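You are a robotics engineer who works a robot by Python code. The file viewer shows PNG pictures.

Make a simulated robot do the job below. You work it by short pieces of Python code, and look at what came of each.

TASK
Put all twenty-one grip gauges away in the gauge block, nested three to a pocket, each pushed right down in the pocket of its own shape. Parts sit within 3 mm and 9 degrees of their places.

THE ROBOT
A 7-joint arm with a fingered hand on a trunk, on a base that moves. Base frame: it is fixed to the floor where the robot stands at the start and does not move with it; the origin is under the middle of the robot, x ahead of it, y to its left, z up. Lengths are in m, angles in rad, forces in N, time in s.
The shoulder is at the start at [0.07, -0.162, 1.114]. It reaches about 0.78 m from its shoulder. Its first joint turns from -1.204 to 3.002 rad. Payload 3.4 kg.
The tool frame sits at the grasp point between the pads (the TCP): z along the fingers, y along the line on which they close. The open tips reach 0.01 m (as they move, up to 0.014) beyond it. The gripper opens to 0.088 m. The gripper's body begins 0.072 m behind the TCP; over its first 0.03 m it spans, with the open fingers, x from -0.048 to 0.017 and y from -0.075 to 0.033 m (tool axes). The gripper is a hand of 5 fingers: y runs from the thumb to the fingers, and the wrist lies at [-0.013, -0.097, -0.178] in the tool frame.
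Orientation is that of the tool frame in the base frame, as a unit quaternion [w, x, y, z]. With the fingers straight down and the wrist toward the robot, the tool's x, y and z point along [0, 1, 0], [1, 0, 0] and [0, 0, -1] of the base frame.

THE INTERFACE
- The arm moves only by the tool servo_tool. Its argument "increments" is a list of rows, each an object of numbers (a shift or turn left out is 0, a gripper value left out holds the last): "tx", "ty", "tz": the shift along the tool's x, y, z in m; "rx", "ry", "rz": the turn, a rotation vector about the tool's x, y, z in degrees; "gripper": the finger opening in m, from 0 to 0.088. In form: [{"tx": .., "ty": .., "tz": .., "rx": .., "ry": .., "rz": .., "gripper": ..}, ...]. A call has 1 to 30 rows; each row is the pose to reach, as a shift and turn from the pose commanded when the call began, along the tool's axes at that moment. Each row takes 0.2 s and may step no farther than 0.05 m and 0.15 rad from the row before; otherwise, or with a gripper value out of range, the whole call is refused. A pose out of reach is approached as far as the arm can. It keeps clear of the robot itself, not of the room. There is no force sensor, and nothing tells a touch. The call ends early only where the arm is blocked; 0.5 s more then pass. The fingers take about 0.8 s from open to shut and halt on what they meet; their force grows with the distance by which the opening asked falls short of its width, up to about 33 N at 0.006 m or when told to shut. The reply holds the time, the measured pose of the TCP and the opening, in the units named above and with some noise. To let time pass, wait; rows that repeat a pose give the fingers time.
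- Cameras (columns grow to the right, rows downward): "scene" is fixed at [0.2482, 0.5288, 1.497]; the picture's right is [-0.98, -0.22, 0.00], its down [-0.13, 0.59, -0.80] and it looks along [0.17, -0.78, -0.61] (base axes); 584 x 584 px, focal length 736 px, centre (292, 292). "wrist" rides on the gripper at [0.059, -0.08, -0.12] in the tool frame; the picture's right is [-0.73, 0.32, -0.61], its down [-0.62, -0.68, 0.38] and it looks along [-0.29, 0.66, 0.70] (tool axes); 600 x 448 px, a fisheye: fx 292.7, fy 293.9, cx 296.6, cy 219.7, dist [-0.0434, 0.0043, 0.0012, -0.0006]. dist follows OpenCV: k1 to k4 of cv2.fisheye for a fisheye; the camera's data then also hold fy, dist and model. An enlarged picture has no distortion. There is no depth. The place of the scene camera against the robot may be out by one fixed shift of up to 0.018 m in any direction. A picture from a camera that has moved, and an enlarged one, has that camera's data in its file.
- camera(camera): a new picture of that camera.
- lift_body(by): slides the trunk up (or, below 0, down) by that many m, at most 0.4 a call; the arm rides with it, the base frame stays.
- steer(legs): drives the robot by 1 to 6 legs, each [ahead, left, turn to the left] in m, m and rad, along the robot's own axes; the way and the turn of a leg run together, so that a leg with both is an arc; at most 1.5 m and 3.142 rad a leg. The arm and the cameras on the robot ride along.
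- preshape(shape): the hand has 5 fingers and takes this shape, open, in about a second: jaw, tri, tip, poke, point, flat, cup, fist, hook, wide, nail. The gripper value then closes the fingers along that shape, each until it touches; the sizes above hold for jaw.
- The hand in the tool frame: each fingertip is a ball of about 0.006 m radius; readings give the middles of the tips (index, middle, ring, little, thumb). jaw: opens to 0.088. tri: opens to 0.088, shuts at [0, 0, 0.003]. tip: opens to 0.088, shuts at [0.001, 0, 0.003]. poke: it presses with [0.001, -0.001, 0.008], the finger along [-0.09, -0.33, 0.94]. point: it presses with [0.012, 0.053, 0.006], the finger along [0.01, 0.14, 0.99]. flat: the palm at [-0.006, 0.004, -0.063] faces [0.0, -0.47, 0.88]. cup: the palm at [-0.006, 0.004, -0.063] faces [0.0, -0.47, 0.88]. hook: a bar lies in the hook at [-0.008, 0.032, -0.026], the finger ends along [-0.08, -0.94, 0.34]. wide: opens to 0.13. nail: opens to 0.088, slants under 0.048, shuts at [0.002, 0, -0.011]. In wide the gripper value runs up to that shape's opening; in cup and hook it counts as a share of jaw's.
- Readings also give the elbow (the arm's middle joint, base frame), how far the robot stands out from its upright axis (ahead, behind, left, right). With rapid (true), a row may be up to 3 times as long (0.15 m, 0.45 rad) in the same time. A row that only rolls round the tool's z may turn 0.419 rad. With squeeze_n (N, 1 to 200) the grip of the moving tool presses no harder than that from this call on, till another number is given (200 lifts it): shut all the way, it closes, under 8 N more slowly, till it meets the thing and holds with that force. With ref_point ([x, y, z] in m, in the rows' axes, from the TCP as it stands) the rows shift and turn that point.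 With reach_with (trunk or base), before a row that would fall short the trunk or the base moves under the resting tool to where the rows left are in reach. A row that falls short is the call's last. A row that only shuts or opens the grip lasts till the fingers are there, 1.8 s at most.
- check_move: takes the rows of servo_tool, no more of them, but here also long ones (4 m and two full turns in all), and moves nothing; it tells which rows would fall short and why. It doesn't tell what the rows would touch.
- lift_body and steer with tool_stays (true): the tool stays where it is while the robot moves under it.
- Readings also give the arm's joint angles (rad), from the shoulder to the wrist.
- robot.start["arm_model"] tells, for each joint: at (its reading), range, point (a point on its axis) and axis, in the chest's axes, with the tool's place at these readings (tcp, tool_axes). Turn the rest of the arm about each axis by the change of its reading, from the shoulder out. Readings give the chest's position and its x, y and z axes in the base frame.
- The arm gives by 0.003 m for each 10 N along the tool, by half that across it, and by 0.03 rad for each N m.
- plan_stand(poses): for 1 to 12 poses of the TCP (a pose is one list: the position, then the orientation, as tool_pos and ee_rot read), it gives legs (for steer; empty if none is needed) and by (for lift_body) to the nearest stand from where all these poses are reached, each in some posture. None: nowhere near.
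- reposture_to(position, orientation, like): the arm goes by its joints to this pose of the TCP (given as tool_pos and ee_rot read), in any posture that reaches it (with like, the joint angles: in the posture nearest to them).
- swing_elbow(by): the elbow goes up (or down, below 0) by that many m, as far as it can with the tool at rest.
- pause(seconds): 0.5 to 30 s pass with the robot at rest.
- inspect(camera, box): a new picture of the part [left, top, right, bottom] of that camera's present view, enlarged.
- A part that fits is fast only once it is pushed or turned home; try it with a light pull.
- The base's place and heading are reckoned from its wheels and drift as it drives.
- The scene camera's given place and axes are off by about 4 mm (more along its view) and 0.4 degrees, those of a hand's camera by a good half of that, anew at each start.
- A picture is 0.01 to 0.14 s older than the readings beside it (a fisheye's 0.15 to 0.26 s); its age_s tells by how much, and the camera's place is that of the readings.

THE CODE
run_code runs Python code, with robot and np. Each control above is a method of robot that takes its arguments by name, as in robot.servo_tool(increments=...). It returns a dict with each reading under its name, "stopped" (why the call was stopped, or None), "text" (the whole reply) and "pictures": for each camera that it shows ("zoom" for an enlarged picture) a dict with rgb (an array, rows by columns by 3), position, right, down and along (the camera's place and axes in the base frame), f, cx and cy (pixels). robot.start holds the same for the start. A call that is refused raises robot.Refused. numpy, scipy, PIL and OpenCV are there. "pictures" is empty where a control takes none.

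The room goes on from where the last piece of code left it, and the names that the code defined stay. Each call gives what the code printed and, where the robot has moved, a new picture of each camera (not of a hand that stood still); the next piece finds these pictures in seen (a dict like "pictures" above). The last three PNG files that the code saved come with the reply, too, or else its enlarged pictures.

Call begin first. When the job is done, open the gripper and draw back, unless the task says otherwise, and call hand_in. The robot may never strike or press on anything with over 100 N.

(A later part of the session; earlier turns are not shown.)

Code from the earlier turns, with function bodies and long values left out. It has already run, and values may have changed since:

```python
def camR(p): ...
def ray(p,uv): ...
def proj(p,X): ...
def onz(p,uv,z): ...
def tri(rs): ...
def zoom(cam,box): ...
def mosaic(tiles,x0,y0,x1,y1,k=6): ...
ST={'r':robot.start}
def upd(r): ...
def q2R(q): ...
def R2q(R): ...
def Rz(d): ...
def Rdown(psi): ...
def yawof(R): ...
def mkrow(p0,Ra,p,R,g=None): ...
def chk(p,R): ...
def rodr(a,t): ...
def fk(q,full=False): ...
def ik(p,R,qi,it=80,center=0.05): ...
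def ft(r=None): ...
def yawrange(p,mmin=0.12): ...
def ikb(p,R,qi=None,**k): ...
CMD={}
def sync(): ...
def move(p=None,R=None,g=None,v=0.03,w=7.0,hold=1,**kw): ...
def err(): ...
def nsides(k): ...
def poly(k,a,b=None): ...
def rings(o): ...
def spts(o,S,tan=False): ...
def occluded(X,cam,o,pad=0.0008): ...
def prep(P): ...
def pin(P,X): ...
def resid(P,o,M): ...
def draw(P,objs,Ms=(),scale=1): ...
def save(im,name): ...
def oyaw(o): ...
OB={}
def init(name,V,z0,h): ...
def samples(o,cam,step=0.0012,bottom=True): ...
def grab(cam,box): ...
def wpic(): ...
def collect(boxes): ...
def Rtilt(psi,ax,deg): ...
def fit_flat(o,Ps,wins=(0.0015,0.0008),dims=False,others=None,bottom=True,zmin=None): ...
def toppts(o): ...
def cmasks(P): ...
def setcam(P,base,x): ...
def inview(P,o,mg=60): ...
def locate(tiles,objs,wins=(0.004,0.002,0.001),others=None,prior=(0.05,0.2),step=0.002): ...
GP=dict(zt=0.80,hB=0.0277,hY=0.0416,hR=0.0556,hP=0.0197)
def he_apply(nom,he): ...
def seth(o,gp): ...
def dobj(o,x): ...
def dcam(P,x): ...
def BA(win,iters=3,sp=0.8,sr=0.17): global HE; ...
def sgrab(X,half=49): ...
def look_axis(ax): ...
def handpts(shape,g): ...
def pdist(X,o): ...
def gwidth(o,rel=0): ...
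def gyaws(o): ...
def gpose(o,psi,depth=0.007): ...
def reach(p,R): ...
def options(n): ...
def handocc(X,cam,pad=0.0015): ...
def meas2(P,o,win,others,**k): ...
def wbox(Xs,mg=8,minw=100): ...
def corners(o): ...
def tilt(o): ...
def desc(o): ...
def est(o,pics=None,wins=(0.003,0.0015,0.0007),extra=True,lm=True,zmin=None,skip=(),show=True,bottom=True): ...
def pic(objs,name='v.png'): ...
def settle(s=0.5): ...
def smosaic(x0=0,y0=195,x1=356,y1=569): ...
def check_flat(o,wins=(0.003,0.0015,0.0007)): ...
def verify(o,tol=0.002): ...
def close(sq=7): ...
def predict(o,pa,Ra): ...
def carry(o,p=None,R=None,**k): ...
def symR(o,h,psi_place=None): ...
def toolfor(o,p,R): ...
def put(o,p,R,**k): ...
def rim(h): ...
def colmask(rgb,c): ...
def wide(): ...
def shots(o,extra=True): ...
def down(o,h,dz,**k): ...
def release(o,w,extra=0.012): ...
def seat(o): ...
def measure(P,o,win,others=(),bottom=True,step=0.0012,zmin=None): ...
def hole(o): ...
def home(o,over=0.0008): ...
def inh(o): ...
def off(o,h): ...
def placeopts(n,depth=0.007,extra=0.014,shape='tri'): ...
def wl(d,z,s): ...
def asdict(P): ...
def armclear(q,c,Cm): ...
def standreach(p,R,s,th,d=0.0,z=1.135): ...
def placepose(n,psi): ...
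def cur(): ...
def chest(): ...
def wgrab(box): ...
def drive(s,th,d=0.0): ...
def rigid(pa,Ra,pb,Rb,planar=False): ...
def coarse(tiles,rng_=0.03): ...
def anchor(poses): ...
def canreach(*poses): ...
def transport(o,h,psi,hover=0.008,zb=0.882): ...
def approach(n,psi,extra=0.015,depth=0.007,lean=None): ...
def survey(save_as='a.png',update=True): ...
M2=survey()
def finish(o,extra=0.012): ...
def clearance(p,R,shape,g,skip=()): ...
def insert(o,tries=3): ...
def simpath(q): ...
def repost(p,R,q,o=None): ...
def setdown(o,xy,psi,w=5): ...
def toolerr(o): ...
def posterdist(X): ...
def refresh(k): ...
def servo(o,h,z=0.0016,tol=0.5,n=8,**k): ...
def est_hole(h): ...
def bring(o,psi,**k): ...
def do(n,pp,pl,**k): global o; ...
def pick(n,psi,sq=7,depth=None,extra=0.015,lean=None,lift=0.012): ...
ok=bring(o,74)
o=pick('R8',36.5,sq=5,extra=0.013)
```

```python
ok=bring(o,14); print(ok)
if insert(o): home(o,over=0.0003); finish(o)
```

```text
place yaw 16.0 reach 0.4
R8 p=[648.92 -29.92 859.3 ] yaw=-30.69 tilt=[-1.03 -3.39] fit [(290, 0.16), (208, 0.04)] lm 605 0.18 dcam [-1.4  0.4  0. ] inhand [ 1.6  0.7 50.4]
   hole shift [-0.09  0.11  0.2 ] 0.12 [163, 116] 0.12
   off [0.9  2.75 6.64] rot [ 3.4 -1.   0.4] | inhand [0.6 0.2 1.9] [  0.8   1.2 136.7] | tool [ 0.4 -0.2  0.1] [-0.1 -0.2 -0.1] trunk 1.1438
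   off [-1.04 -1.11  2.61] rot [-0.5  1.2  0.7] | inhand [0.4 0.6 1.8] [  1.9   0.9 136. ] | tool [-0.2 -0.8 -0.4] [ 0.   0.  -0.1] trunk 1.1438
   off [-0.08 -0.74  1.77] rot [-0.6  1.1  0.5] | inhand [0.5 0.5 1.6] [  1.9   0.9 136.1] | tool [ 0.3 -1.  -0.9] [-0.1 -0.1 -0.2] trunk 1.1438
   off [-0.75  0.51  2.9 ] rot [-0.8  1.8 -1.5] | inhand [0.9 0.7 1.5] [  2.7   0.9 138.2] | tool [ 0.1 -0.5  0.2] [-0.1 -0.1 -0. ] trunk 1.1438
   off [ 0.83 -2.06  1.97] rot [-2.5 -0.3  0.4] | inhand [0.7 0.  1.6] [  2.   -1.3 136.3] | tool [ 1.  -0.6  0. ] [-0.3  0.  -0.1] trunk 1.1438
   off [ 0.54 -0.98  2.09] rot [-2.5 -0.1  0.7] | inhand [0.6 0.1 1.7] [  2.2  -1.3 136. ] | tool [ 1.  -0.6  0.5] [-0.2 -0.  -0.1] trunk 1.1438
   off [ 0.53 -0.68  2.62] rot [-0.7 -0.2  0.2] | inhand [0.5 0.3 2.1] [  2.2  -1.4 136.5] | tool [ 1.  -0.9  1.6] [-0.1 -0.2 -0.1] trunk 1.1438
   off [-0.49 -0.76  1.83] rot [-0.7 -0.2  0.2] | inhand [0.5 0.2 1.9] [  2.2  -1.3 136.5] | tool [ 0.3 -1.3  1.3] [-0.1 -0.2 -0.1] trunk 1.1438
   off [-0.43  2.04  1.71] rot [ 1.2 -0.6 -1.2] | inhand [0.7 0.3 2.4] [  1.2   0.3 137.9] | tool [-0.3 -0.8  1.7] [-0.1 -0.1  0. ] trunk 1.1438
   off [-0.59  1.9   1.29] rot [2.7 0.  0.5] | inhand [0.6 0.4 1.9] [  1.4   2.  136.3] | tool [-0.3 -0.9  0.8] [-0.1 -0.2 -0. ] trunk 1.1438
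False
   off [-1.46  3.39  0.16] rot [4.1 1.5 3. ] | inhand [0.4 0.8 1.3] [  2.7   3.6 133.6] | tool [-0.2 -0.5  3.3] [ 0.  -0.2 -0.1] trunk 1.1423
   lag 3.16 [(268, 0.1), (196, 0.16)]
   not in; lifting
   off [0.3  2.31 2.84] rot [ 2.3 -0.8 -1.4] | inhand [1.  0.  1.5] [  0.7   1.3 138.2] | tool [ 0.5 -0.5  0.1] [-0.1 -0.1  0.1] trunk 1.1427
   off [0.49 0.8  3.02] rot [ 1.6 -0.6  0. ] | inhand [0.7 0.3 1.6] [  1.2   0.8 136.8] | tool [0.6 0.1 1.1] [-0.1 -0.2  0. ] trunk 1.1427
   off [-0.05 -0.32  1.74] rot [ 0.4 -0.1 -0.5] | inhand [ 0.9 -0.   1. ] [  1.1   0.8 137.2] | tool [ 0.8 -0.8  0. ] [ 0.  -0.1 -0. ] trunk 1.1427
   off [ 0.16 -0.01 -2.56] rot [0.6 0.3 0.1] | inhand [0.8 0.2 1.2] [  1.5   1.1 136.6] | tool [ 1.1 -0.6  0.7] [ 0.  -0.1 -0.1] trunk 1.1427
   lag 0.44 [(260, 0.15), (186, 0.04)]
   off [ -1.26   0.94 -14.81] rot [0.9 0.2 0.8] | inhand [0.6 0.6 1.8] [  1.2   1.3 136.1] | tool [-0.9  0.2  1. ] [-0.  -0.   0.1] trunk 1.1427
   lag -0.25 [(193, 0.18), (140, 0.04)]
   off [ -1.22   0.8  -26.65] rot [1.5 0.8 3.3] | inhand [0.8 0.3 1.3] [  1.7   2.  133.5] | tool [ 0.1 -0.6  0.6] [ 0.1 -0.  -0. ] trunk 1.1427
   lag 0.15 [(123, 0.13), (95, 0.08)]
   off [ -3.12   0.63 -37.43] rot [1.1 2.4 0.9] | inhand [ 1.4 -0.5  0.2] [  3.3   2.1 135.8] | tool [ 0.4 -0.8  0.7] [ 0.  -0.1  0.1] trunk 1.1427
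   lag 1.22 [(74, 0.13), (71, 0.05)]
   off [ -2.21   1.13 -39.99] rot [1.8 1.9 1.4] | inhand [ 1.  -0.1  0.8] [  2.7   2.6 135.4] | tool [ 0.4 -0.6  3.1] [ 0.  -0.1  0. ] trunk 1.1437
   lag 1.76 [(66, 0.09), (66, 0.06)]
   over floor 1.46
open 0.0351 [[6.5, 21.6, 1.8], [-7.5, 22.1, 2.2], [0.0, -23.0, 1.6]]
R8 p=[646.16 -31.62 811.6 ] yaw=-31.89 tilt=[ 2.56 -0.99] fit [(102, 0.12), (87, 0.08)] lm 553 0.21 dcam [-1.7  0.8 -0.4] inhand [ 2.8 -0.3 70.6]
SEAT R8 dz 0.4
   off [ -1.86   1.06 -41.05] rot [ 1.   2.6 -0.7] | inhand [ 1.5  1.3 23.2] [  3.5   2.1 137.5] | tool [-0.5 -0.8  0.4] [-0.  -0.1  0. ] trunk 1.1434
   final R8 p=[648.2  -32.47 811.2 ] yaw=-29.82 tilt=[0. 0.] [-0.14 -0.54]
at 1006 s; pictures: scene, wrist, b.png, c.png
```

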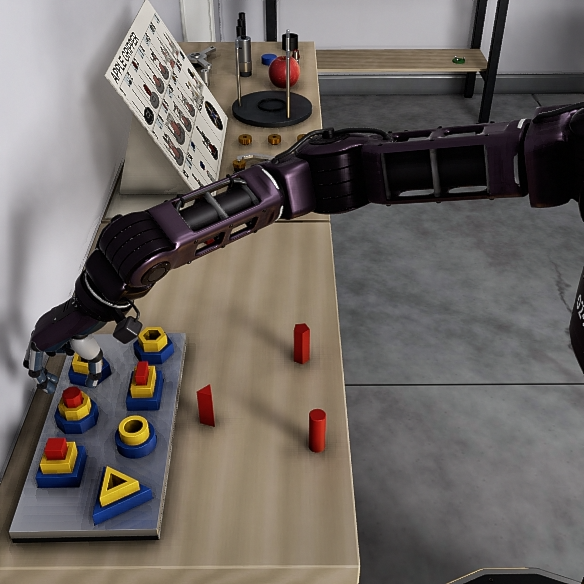

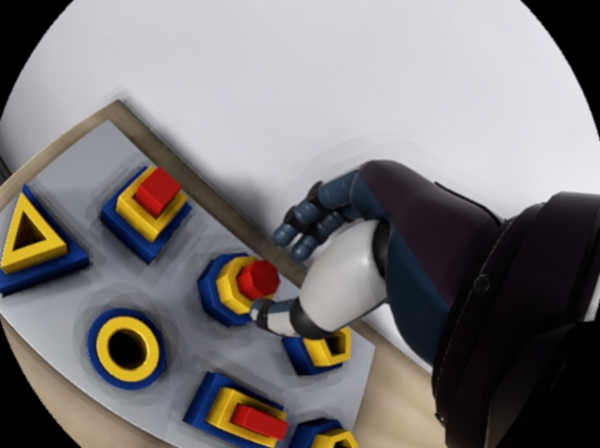

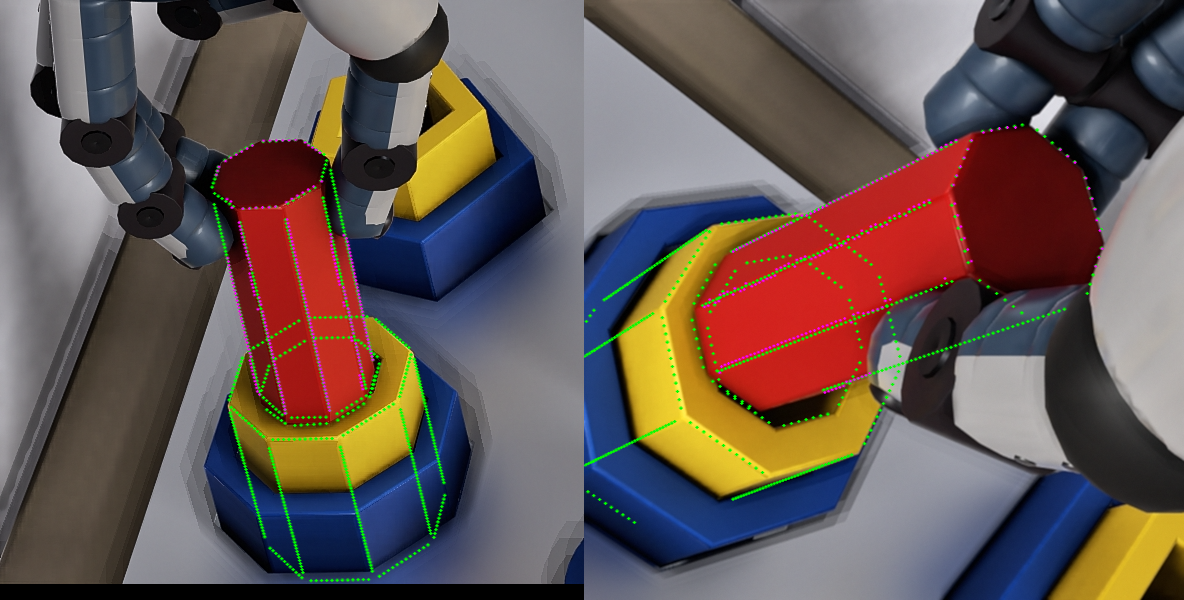

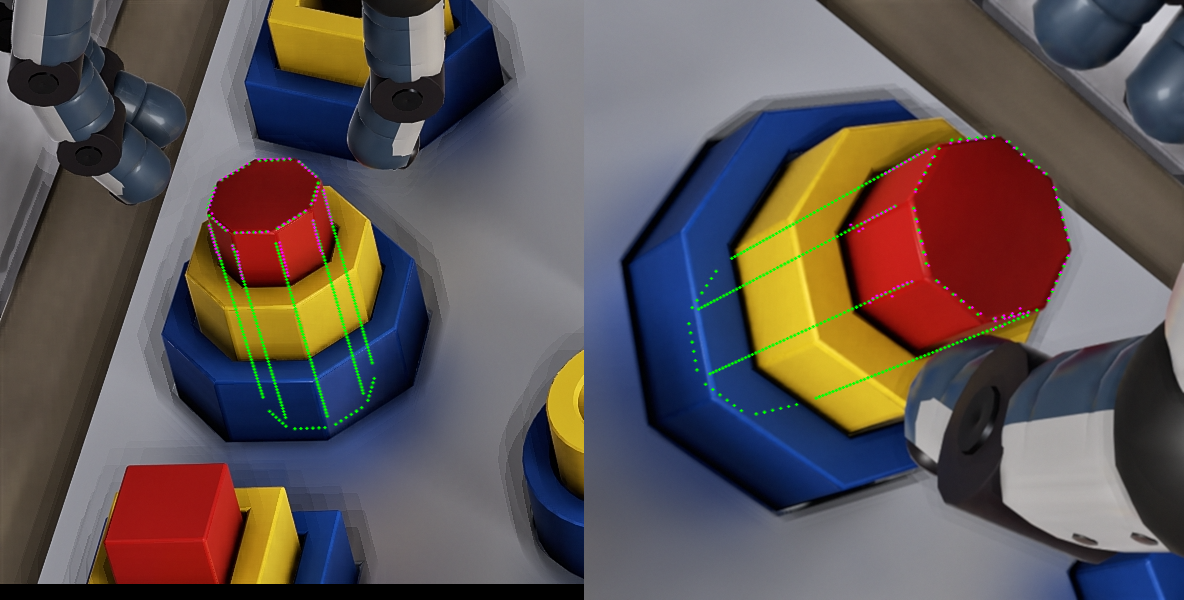

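```python
_servo=servo
def servo(o,h,**k):
    if _servo(o,h,n=5,tol=0.5): return True
    if _servo(o,h,n=12,tol=0.8): return True
    pic([o,h],'b.png'); raise RuntimeError('not aligned')
_home=home
def home(o,over=0.0004): _home(o,over)
move(CMD['p']+[0,0,0.04],v=0.015)
placeopts('R6')
o=pick('R6',0.6,sq=6,extra=0.013); refresh('6')
```

```text
R6 place: [-16 w20 ((42.1), 'BR') r0.2] [44 w20 ((36.4), 'BR') r0.54] 
clear (np.float64(35.9), 'poster') reach 0.62 arm 0.088
err (array([-1.4, -0.9,  2.1]), array([-0.24, -0.08,  0.03])) arm 0.101
verify R6 300 301 0.06 [0.  0.1] 1.6
toolerr [-0.1 -0.5  2.2]
  centre [ 1.  -0.2 -1.8]
  centre [ 0.9  0.7 -0.6]
  centre [-1.2  0.8 -0.4]
grip 0.0158 [[7.2, 11.2, 2.6], [-7.5, 12.2, 3.1], [-0.7, -16.1, 2.5]]
R6 p=[ 622.06 -477.15  810.79] yaw=2.89 tilt=[-0.5  -0.19] fit [(241, 0.1), (145, 0.08)] lm 0 None dcam [-0.6 -0.5  0.4] inhand [ 0.6  1.2 53.5]
0.0157 [[7.2, 11.2, 2.6], [-6.5, 13.1, 3.3], [-0.7, -16.1, 2.5]] (array([-0.4366, -1.5278,  3.8383]), array([-0.2862,  0.4654, 87.8019]))
refresh B6 180 0.1 [0.   0.01] 0.0
refresh Y6 205 0.05 [-0.01 -0.03] -0.1
at 1025 s; pictures: scene, wrist, a.png
```

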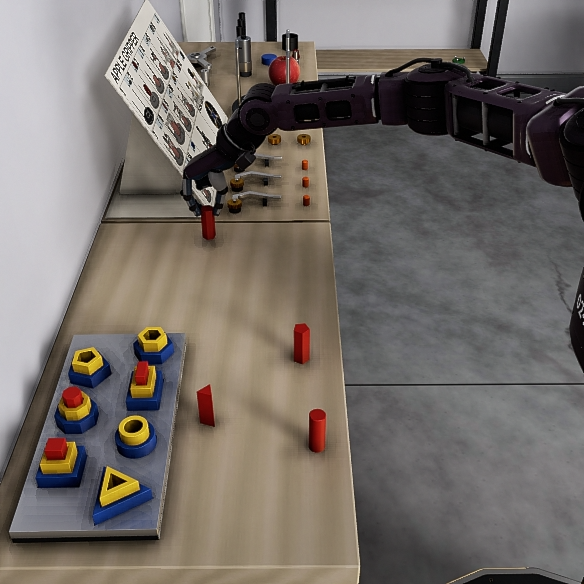

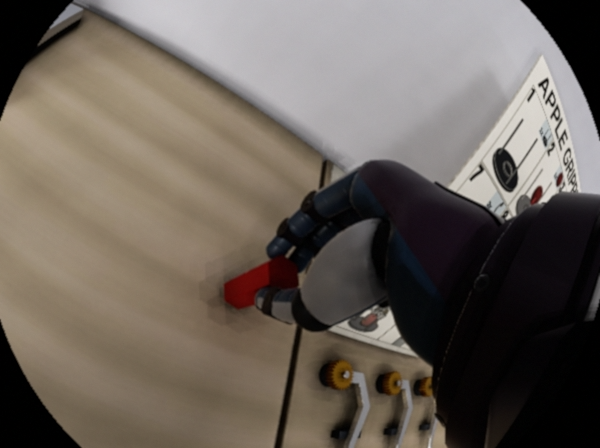

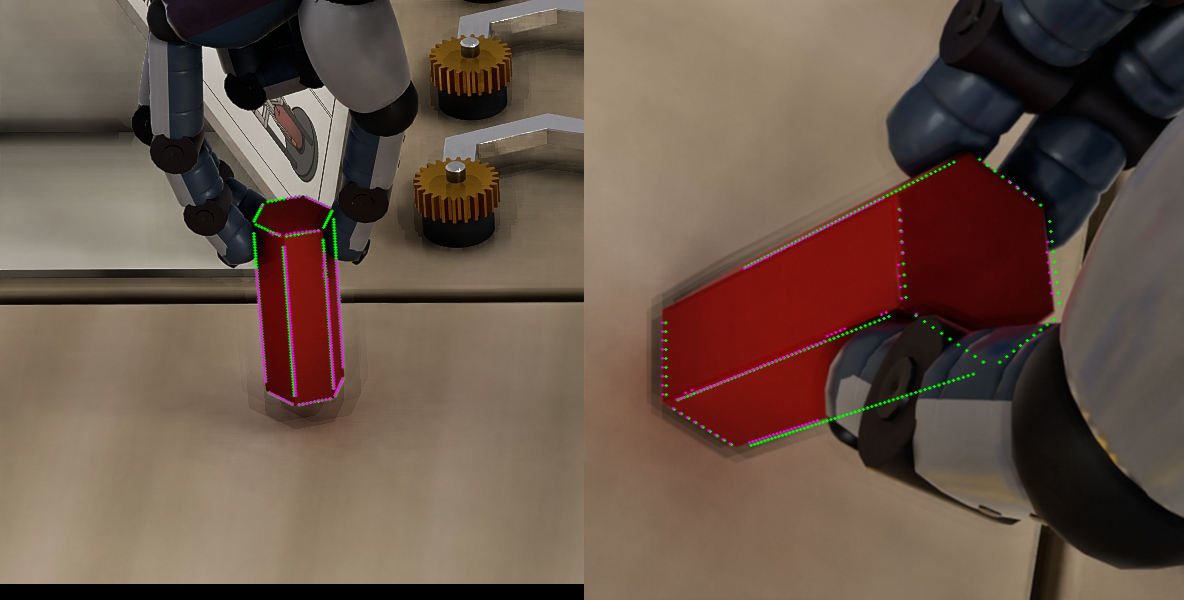

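```python
ok=bring(o,44); print(ok)
if insert(o): home(o); finish(o)
```

```text
place yaw 41.2 reach 0.45
R6 p=[ 598.57 -166.57  861.46] yaw=40.40 tilt=[ 0.27 -0.17] fit [(239, 0.06), (182, 0.08)] lm 754 0.2 dcam [ 1.  -0.2 -0.6] inhand [ 2.  -2.  51.4]
   hole shift [-0.01 -0.01  0.03] 0.34 [160, 108] 0.08
   off [-2.27  1.71  8.97] rot [ 0.2  0.3 -3.4] | inhand [ 0.8 -1.9  3.6] [-0.3  0.7 90.7] | tool [0.1 1.2 2.4] [-0.1 -0.2 -0.1] trunk 1.1397
   off [-0.8  -1.31  2.16] rot [0.1 0.9 2.2] | inhand [ 0.3 -1.8  3.8] [-0.   1.2 88.4] | tool [-0.4  0.2  1.8] [-0.2  0.1 -0.2] trunk 1.1397
   off [ 1.17 -2.04  2.32] rot [-0.4 -0.7  5.5] | inhand [-0.5 -1.6  3.8] [-0.9 -0.2 85.1] | tool [-0.9 -0.5  2.2] [-0.2  0.1 -0.2] trunk 1.1397
   off [ 0.7  -0.48  1.71] rot [-0.8 -0.9  5.1] | inhand [-0.  -1.8  3.7] [-0.5 -0.4 83.1] | tool [-0.6 -0.   2. ] [-0.1 -0.3  0.1] trunk 1.1397
   off [ 1.01 -1.19  1.73] rot [-2.5 -1.9  0.5] | inhand [ 1.  -1.7  3.8] [-0.  -2.4 87.7] | tool [-0.1 -0.3  2. ] [-0.1 -0.3  0.1] trunk 1.1397
   off [ 1.08 -1.13  1.83] rot [-2.8 -1.2 -3.1] | inhand [ 0.3 -1.4  4.1] [ 0.7 -3.7 89.2] | tool [-0.2  0.6  2.5] [-0.1 -0.2 -0.1] trunk 1.1397
   off [-0.99  0.57  0.5 ] rot [-1.5  1.3  2.1] | inhand [-0.1 -1.7  4.1] [ 1.7 -1.1 84.1] | tool [0.3 1.  1.3] [-0.1 -0.2 -0. ] trunk 1.1397
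   off [-0.99  0.57  0.5 ] rot [-1.5  1.3  2.1] | inhand [-0.1 -1.7  4.1] [ 1.7 -1.1 84.1] | tool [0.3 1.  1.3] [-0.1 -0.2 -0. ] trunk 1.1397
   off [-1.3   0.78  1.77] rot [-1.5  1.1 -1.6] | inhand [ 0.6 -2.   4. ] [ 1.5 -1.3 87.7] | tool [-0.2  1.3  1.9] [-0.1 -0.2 -0.1] trunk 1.1397
   off [ 0.51 -0.71  0.76] rot [-0.8 -0.  -0. ] | inhand [ 0.  -2.1  3.9] [ 1.3 -1.5 86.2] | tool [0.5 0.9 0.9] [-0.3 -0.2 -0. ] trunk 1.1397
   off [-1.53  1.41  2.62] rot [2.  0.7 0.6] | inhand [-0.2 -1.9  4.4] [ 0.1  1.1 85.5] | tool [-1.   0.4  2.8] [-0.3 -0.2 -0.1] trunk 1.1397
   off [-1.33  0.37  1.63] rot [2.  0.6 0.7] | inhand [ 0.  -2.5  3.4] [-0.1  1.1 85.4] | tool [-1.1  0.3  1.3] [-0.5 -0.2 -0.1] trunk 1.1397
   off [-0.22 -0.4   1.86] rot [1.8 0.5 0.2] | inhand [ 0.2 -2.4  3.7] [-0.   0.8 86.1] | tool [-0.8 -0.4  1.9] [-0.4 -0.1  0. ] trunk 1.1397
True
   off [ 0.28  0.15 -3.47] rot [2.1 0.7 0. ] | inhand [ 0.2 -2.6  3.4] [-0.   1.2 86.2] | tool [0.  0.1 1.1] [-0.4 -0.1  0. ] trunk 1.1397
   lag -0.47 [(206, 0.07), (135, 0.15)]
   off [ -0.29  -0.02 -15.44] rot [ 1.6  1.5 -1.2] | inhand [ 0.6 -2.4  4. ] [ 0.9  1.3 87.3] | tool [ 0.2 -0.1  1.8] [-0.4 -0.1 -0. ] trunk 1.1397
   lag 0.03 [(153, 0.09), (95, 0.17)]
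   off [ -1.63   0.83 -28.1 ] rot [ 2.5  2.2 -0.9] | inhand [ 0.3 -2.3  4. ] [ 0.8  2.4 87. ] | tool [-0.8  0.2  1. ] [-0.3 -0.1 -0.1] trunk 1.139
   lag -0.66 [(97, 0.09), (63, 0.11)]
   off [ -1.49   1.72 -37.73] rot [3.  2.  1.6] | inhand [ 0.6 -2.2  3.9] [ 0.5  2.8 84.5] | tool [-0.7  0.4  2. ] [-0.4 -0.2 -0.1] trunk 1.139
   lag 1.06 [(64, 0.07), (46, 0.11)]
   off [ -2.06   1.42 -40.51] rot [2.6 1.9 0. ] | inhand [ 1.3 -2.1  3.3] [ 0.6  2.3 86.2] | tool [-1.  -0.1  2.6] [-0.4 -0.1 -0. ] trunk 1.139
   lag 1.18 [(62, 0.04), (44, 0.09)]
   over floor 0.78
open 0.0315 [[7.8, 22.4, 4.2], [-7.2, 21.0, 3.0], [-0.3, -22.9, 3.0]]
R6 p=[ 599.64 -167.66  811.  ] yaw=45.73 tilt=[ 2.32 -1.37] fit [(95, 0.09), (59, 0.05)] lm 618 0.17 dcam [-0.2  0.1  0.8] inhand [ 2.  -3.9 75.4]
SEAT R6 dz -0.2
   off [ -1.21   0.62 -41.49] rot [1.4 2.3 1.9] | inhand [ 0.2 -1.8 26.3] [ 1.7  1.7 84.3] | tool [-0.8  0.2  0.6] [-0.4 -0.2  0. ] trunk 1.139
   final R6 p=[ 601.4  -168.44  811.2 ] yaw=45.22 tilt=[0. 0.] [ 0.24 -1.41]
at 1068 s; pictures: scene, wrist, c.png
```

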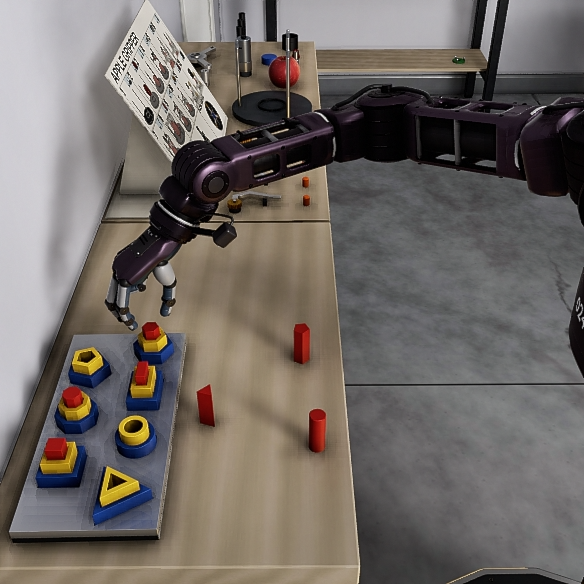

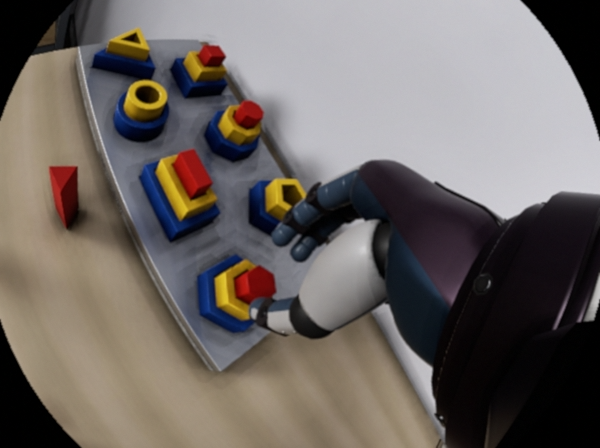

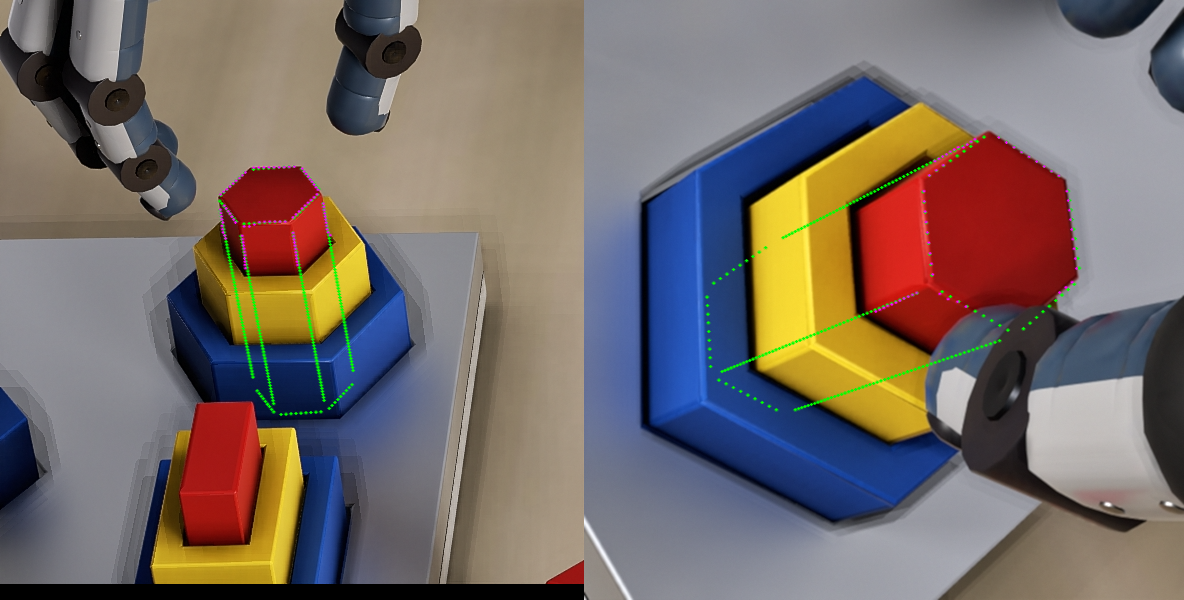

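```python
move(CMD['p']+[0,0,0.04],v=0.015)
placeopts('R5'); options('R5')
o=pick('R5',38,sq=5,extra=0.015); refresh('5'); print(ST['r']['joint angles'])
```

```text
R5 place: [-21 w17 ((40.1), 'BR') r0.23] [51 w17 ((26.9), 'wall') r0.46] 
R5: [-33 w17 ((107.9), 'RC') r-1] [39 w17 ((116.1), 'R3') r0.22] [111 w17 ((104.2), 'RC') r0.26] 
clear (np.float64(116.3), 'R3') reach 0.22 arm 0.346
err (array([-0.6, -0.6,  0.6]), array([ 0.05, -0.15,  0.05])) arm 0.347
verify R5 233 242 0.03 [-0.   0.1] -2.1
toolerr [-0.2 -0.   1.2]
  centre [-1.6  0.3 -0.1]
  centre [-0.4  0.1  0.3]
grip 0.0131 [[7.5, 10.9, 3.1], [-7.3, 11.9, 3.2], [0.6, -14.7, 2.9]]
R5 p=[ 407.35 -219.65  813.94] yaw=3.43 tilt=[0.03 0.08] fit [(198, 0.06), (182, 0.07)] lm 0 None dcam [0.2 0.1 0.1] inhand [ 0.6 -0.1 51.8]
0.0131 [[7.5, 10.9, 3.1], [-7.3, 11.9, 3.2], [0.6, -14.7, 2.9]] (array([ 0.2741, -0.8079,  2.3971]), array([  0.2212,  -0.1311, 124.6963]))
refresh B5 168 0.07 [-0.3   0.28] -0.9
refresh Y5 198 0.08 [-0.03 -0.1 ] -0.5
[0.951, 1.426, -1.333, 2.307, 0.857, -0.799, 0.665]
at 1083 s; pictures: scene, wrist, a.png
```

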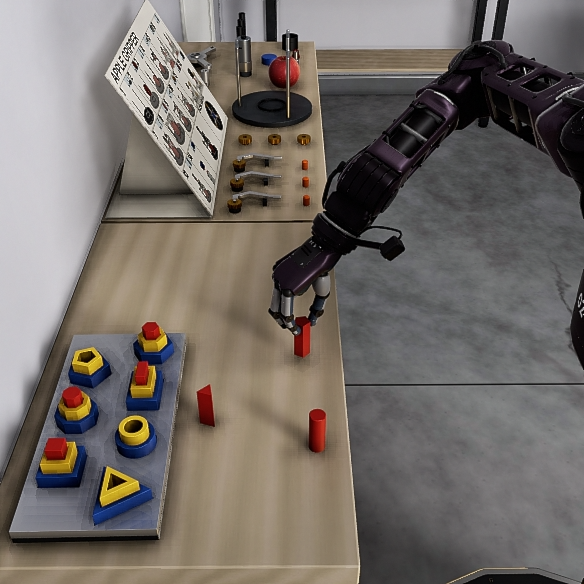

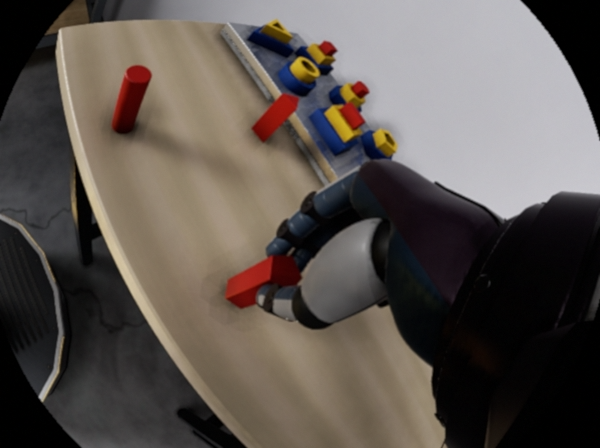

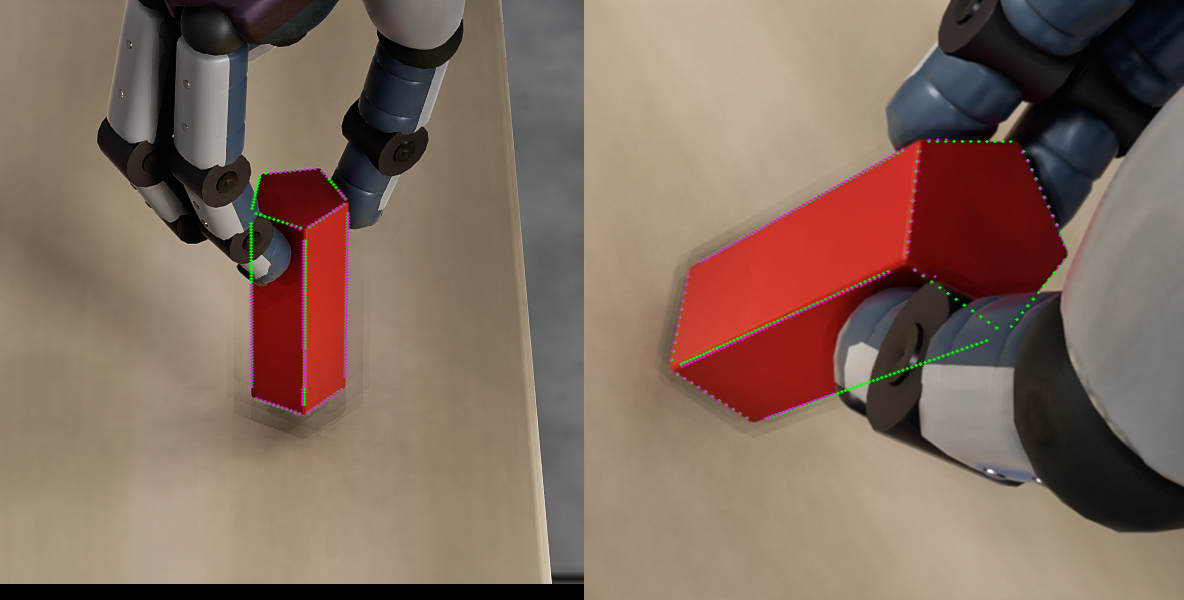

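```python
_transport=transport
def transport(o,h,psi,hover=0.008,zb=0.890): _transport(o,h,psi,hover,zb)
ok=bring(o,50); print(ok)
if insert(o): home(o); finish(o)
```

```text
place yaw 48.8 reach 0.4
R5 p=[ 665.88 -109.74  861.03] yaw=13.17 tilt=[0.75 0.49] fit [(201, 0.04), (180, 0.08)] lm 824 0.17 dcam [-0.1 -0.6  0.5] inhand [ 0.3  0.1 51.1]
   hole shift [-0.13  0.16  0.27] -0.31 [150, 111] 0.14
   off [-2.   -0.36  8.3 ] rot [-0.5  0.7 -0.7] | inhand [ 0.1 -0.2  2.5] [  0.8   0.2 125.3] | tool [-1.1 -0.2  1.6] [-0.1  0.  -0.3] trunk 1.1417
   off [ 1.04 -0.78  3.1 ] rot [-0.5 -0.4  0.8] | inhand [ 0.  -0.5  2. ] [  0.8  -0.1 124.6] | tool [-0.3 -0.3  1.1] [-0.3 -0.1 -0.2] trunk 1.1417
   off [-0.38 -0.96  2.38] rot [-1.4 -0.3  1.3] | inhand [ 0.  -0.6  2.2] [  1.6  -0.7 124.2] | tool [-1.1 -0.1  1.4] [-0.3 -0.  -0.1] trunk 1.1417
   off [ 0.64 -0.72  1.39] rot [-1.4 -0.3  1.3] | inhand [ 0.1 -0.8  1.9] [  1.5  -0.8 124.2] | tool [-0.1 -0.3  0.5] [-0.3 -0.  -0.1] trunk 1.1417
   off [0.51 0.31 1.42] rot [-1.4 -0.4  1.3] | inhand [ 0.2 -0.8  1.8] [  1.6  -0.8 124.1] | tool [0.1 0.3 0.4] [-0.3 -0.1 -0.1] trunk 1.1417
   off [-0.46 -1.29  1.96] rot [-1.7 -0.6  1.2] | inhand [-0.3 -0.7  2.6] [  2.2  -2.  124.3] | tool [-1.4  0.2  1.5] [-0.3 -0.  -0.1] trunk 1.1417
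   off [-2.93  1.07  2.1 ] rot [1.  2.4 0.7] | inhand [-0.2 -0.7  2.4] [  2.1   2.1 124.8] | tool [-1.5 -0.5  1.7] [-0.3 -0.  -0.1] trunk 1.1417
   off [-2.93  1.07  2.1 ] rot [1.  2.4 0.7] | inhand [-0.2 -0.7  2.4] [  2.1   2.1 124.8] | tool [-1.5 -0.5  1.7] [-0.3 -0.  -0.1] trunk 1.1417
   off [-0.68  1.8   0.79] rot [2.5 1.2 1.2] | inhand [ 0.1 -1.2  2.1] [  0.2   2.1 124.3] | tool [-1.3 -0.3  0.4] [-0.2  0.  -0.1] trunk 1.1417
   off [-0.36  1.59  1.32] rot [ 1.6 -0.1  0.6] | inhand [-0.  -1.2  2.2] [  0.2   2.2 124.9] | tool [-1.5  0.3  0.5] [ 0.  -0.1 -0.1] trunk 1.1419
   off [1.22 0.51 1.45] rot [ 1.7 -1.8  0.3] | inhand [-0.  -1.3  2.2] [ -0.9   0.9 125.4] | tool [-1.5  0.1  0.4] [ 0.2 -0.2 -0. ] trunk 1.1419
   off [1.1 0.3 1.5] rot [ 0.6 -1.   0.3] | inhand [ 0.1 -1.4  2.1] [ -1.    0.9 125.3] | tool [-0.7  0.1  0.4] [ 0.2  0.1 -0.1] trunk 1.1419
   off [1.27 0.   1.49] rot [ 0.2 -0.5  1.3] | inhand [-0.3 -0.9  2.1] [ -0.3   1.  124.3] | tool [-0.1  0.2  0.3] [ 0.2  0.1 -0.1] trunk 1.1419
   off [ 0.31 -0.13  2.56] rot [ 0.2 -0.5  1.1] | inhand [-0.3 -0.8  2.3] [ -0.3   1.  124.5] | tool [-0.4  0.   1.5] [ 0.2  0.  -0. ] trunk 1.1419
True
   off [ 0.46  0.28 -3.1 ] rot [ 0.1 -0.6  1.6] | inhand [-0.3 -0.9  2.2] [ -0.4   0.9 124.1] | tool [-0.3  0.5  1.3] [ 0.1  0.1 -0. ] trunk 1.1419
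   lag -0.1 [(175, 0.07), (156, 0.1)]
   off [ -0.44   0.09 -15.98] rot [-0.6  0.3 -0.6] | inhand [ 0.1 -1.1  1.5] [  0.7   1.2 126.1] | tool [ 0.   0.8 -0.3] [-0.   0.  -0.1] trunk 1.1419
   lag -0.88 [(129, 0.09), (114, 0.11)]
   off [  0.3    0.1  -27.79] rot [ 0.3 -0.6  1.6] | inhand [-0.3 -1.1  2. ] [ -0.4   1.1 123.9] | tool [-0.3  0.3  0.4] [ 0.2 -0.1 -0.1] trunk 1.1419
   lag 0.19 [(95, 0.09), (84, 0.13)]
   off [  0.22  -0.09 -39.19] rot [ 0.3 -0.5 -0.9] | inhand [ 0.2 -0.9  1.9] [ -0.4   1.1 126.5] | tool [-0.1 -0.2  0.2] [ 0.1  0.  -0. ] trunk 1.1419
   lag -0.16 [(62, 0.06), (55, 0.09)]
   off [ -0.1   -0.51 -41.13] rot [-0.2  0.2  0. ] | inhand [-0.1 -0.8  2. ] [  0.5   1.4 125.4] | tool [-0.1 -0.2  1.1] [ 0.1 -0.1 -0.1] trunk 1.1419
   lag 0.8 [(57, 0.04), (51, 0.06)]
   over floor 0.4
open 0.0291 [[6.6, 20.8, 2.8], [-8.6, 19.6, 2.6], [-0.3, -22.4, 3.3]]
R5 p=[ 667.61 -108.82  811.34] yaw=16.37 tilt=[ 0.92 -0.72] fit [(88, 0.05), (71, 0.06)] lm 748 0.16 dcam [0.5 0.8 0.4] inhand [ 3.3  0.8 74.4]
SEAT R5 dz 0.14
   off [ -0.26   0.55 -41.39] rot [0.7 0.9 2.5] | inhand [ 0.3  0.4 26.2] [  0.3   2.5 123.1] | tool [-0.7 -0.8  1. ] [ 0.2 -0.1 -0.1] trunk 1.1419
   final R5 p=[ 668.51 -109.65  811.2 ] yaw=14.97 tilt=[0. 0.] [ 1.12 -0.11]
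at 1127 s; pictures: scene, wrist, c.png
```

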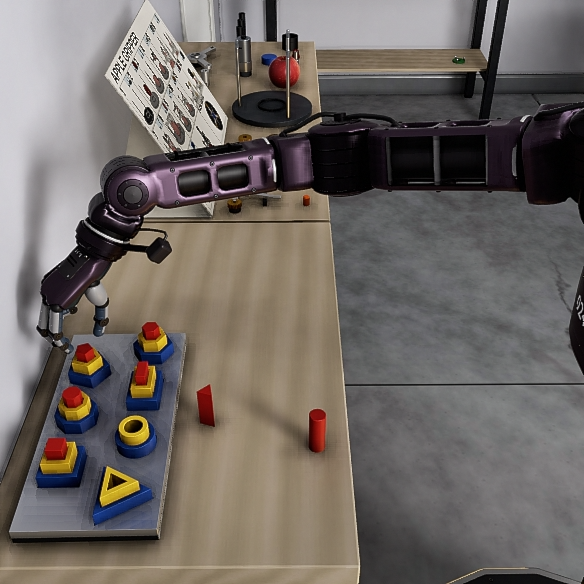

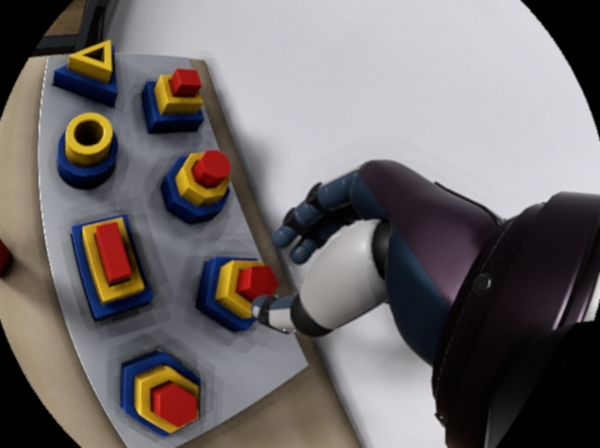

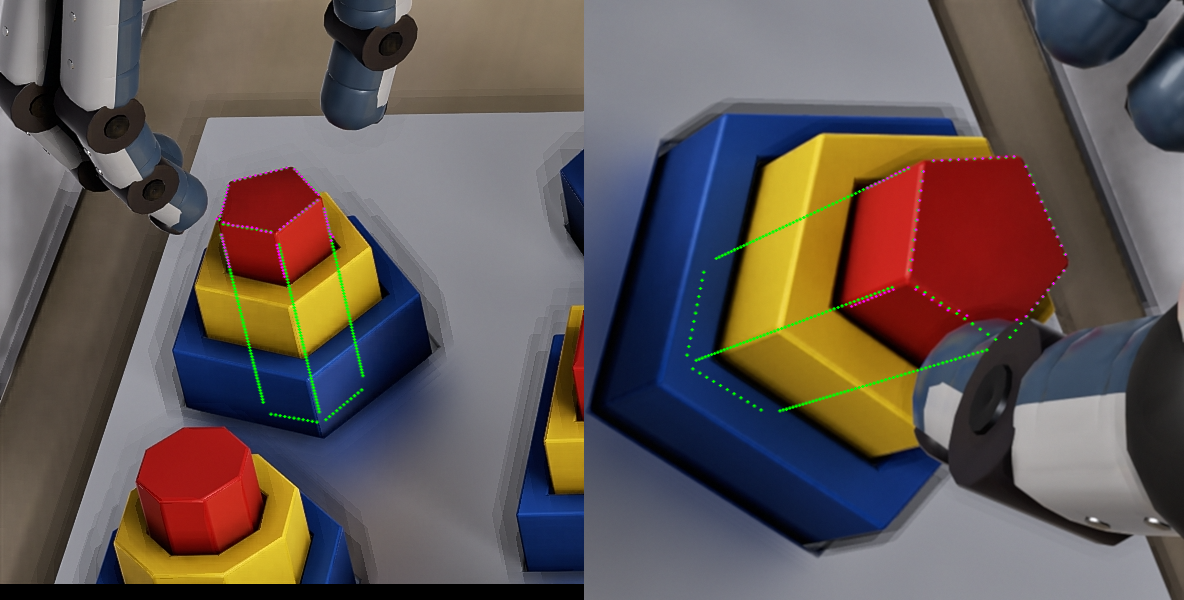

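```python
move(CMD['p']+[0,0,0.04],v=0.015)
options('RC'); placeopts('RC')
q=dict(OB['RC']); print(fit_flat(q,[M2],dims=True,others=[]),q['a'],q['p']-OB['RC']['p']); OB['RC'].update(q)
o=pick('RC',85,sq=5,extra=0.015); refresh('C'); print(ST['r']['joint angles'])
```

```text
RC: [-60 w18 ((105.1), 'R3') r-1] [-45 w18 ((99.6), 'R3') r-1] [-30 w18 ((96.1), 'R3') r0.0] [-15 w18 ((91.1), 'R3') r0.0] [0 w18 ((86.5), 'R3') r-1] [15 w18 ((85.6), 'R3') r-1] [30 w18 ((88.8), 'R3') r0.05] [45 w18 ((91.2), 'R3') r0.08] [60 w18 ((87.8), 'R3') r0.15] [75 w18 ((88.3), 'R3') r0.23] [90 w18 ((92.5), 'R3') r0.33] [105 w18 ((98.6), 'R3') r0.43] [120 w18 ((102.7), 'R3') r0.39] 
RC place: [-15 w18 ((35.5), 'RR') r0.15] [0 w18 ((34.9), 'Y8') r0.21] [15 w18 ((35.2), 'B4') r0.31] [30 w18 ((34.0), 'Y4') r0.41] [45 w18 ((31.6), 'Y4') r0.49] [60 w18 ((31.5), 'B3') r0.52] [75 w18 ((31.6), 'Y3') r0.46] [90 w18 ((27.6), 'Y3') r0.34] [105 w18 ((27.3), 'Y3') r0.18] 
(167, 0.050611691052306895) 0.009898934379166514 [-0.0002  0.0003  0.    ]
clear (np.float64(91.0), 'R3') reach 0.29 arm 0.325
err (array([-0. ,  0.8, -0.7]), array([-0.13, -0.22,  0.13])) arm 0.325
verify RC 121 178 0.03 [ 0.  -0.4] -0.0
toolerr [-0.1  1.4 -1.2]
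  centre [ 0.7 -1.3 -0.4]
  centre [ 0.2 -0.   0. ]
grip 0.0143 [[7.4, 12.3, 2.6], [-7.9, 13.5, 4.3], [0.0, -13.9, 2.4]]
RC p=[356.51 -69.15 814.98] yaw=-0.01 tilt=[0.52 0.09] fit [(74, 0.03), (115, 0.03)] lm 0 None dcam [0.7 0.  0.1] inhand [ 1.8 -0.1 51.7]
0.012 [[8.4, 12.5, 3.5], [-7.3, 12.9, 4.0], [-0.3, -14.4, 3.3]] (array([ 0.1344, -0.1109,  3.333 ]), array([  0.0011,   0.6979, 175.0803]))
refresh BC 88 0.04 [-0.07 -0.01] -0.0
refresh YC 159 0.08 [-0.04 -0.05] -0.0
[1.072, 0.979, -1.36, 2.232, 1.246, -0.93, -0.04]
at 1143 s; pictures: scene, wrist, a.png
```

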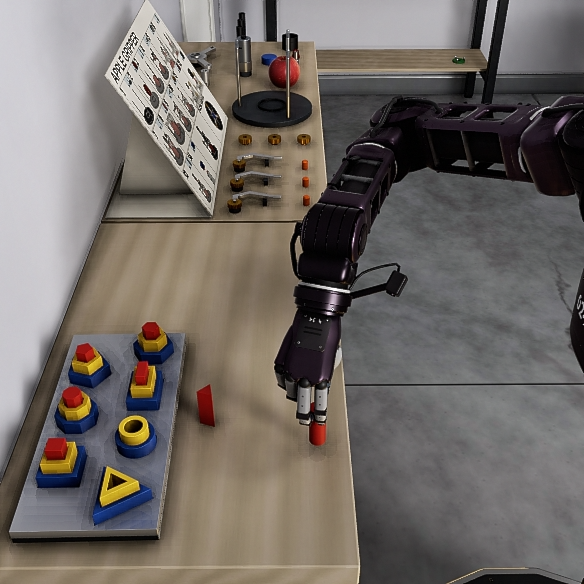

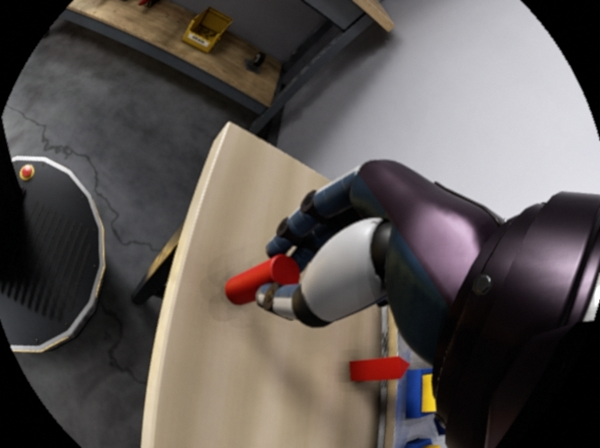

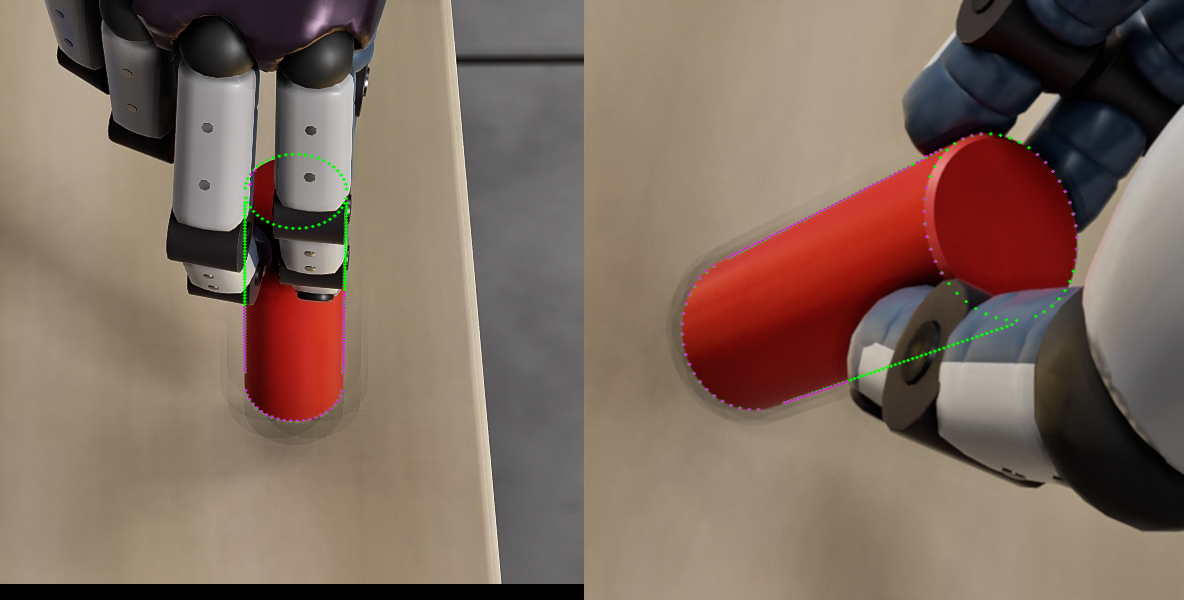

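```python
ok=bring(o,35); print(ok)
if insert(o): home(o); finish(o)
```

```text
place yaw 35.0 reach 0.4
RC p=[562.25 -10.9  859.91] yaw=-50.00 tilt=[-0.03 -0.37] fit [(131, 0.1), (115, 0.03)] lm 791 0.22 dcam [-1.  -0.1 -0.3] inhand [ 1.   1.2 51.2]
   hole shift [-0.04  0.07  0.12] 0.0 [118, 114] 0.1
   off [-0.65 -0.39  7.33] rot [ 0.4 -0.  -0. ] | inhand [ 0.4 -0.2  3.2] [  0.2   0.9 174.8] | tool [-0.5  0.   0.6] [ 0.1 -0.3 -0.2] trunk 1.1464
   off [-1.27 -0.92  2.59] rot [-0.2  0.3  0. ] | inhand [ 0.5 -0.4  2.8] [  0.1   0.9 174.8] | tool [-1.2 -0.7 -0.1] [-0.1  0.1 -0.2] trunk 1.1464
   off [-0.26 -0.68  1.72] rot [-0.   0.2  0. ] | inhand [ 0.7 -0.6  2.5] [  0.    0.9 174.8] | tool [-0.7 -1.1 -0.7] [-0.1  0.1 -0.1] trunk 1.1464
   off [0.37 0.53 2.04] rot [-0.1  0.4  0. ] | inhand [ 0.5 -0.5  2.8] [  0.1   0.9 174.7] | tool [-0.3 -0.2 -0.1] [-0.   0.2 -0.3] trunk 1.1464
   off [ 0.31 -0.25  2.37] rot [-0.1  0.7  0. ] | inhand [ 0.4 -0.3  2.9] [  0.4   1.1 174.7] | tool [-0.  -0.7  0.6] [-0.1  0.1 -0.2] trunk 1.1464
True
   off [ 0.03 -0.2  -3.28] rot [0.1 0.8 0. ] | inhand [ 0.3 -0.1  3.2] [  0.3   1.3 174.7] | tool [-0.5 -0.8  0.7] [-0.   0.1 -0.3] trunk 1.1464
   lag -0.28 [(106, 0.09), (97, 0.06)]
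   off [ -1.34   1.31 -15.57] rot [1.2 2.5 0. ] | inhand [-0.3  0.2  3.7] [  1.2   3.3 174.7] | tool [-1.   0.2  0.8] [-0.1  0.1 -0.2] trunk 1.1464
   lag -0.29 [(77, 0.16), (61, 0.12)]
   off [ -2.12   1.87 -27.17] rot [1.3 3.9 0.1] | inhand [-0.2  0.2  3.3] [  2.2   4.1 174.7] | tool [-0.6  0.5  0.7] [-0.1  0.1 -0.2] trunk 1.1464
   lag 0.41 [(48, 0.05), (44, 0.07)]
   off [ -6.52   0.07 -38.12] rot [-1.3  7.7  0.2] | inhand [0.2 0.1 2.2] [  6.8   4.1 174.5] | tool [-1.5  0.7  0.1] [-0.1  0.2 -0.3] trunk 1.1464
   lag 0.76 [(29, 0.17), (39, 0.08)]
   off [ -3.81   1.85 -41.13] rot [1.4 5.  0.1] | inhand [-0.   0.3  2.6] [  3.1   4.8 174.6] | tool [-1.3  0.2  1.4] [-0.1  0.1 -0.2] trunk 1.1464
   lag 0.65 [(29, 0.06), (27, 0.06)]
   over floor 0.25
open 0.0303 [[6.8, 20.5, 2.2], [-7.7, 20.7, 2.5], [-0.2, -21.9, 2.4]]
RC p=[558.35  -9.06 811.22] yaw=-49.97 tilt=[ 4.37 -1.78] fit [(66, 0.12), (49, 0.07)] lm 601 0.23 dcam [-0.1 -0.2 -0.8] inhand [ 5.9 -3.2 73.6]
SEAT RC dz 0.02
   off [ -4.55   1.45 -41.35] rot [1.8 4.4 0.1] | inhand [ 1.3 -1.  26.1] [  2.4   4.8 174.5] | tool [-0.9 -0.5  0.7] [-0.1  0.1 -0.3] trunk 1.1432
   final RC p=[558.98  -9.59 811.2 ] yaw=-49.97 tilt=[0. 0.] [-4.18  2.06]
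at 1174 s; pictures: scene, wrist, c.png
```

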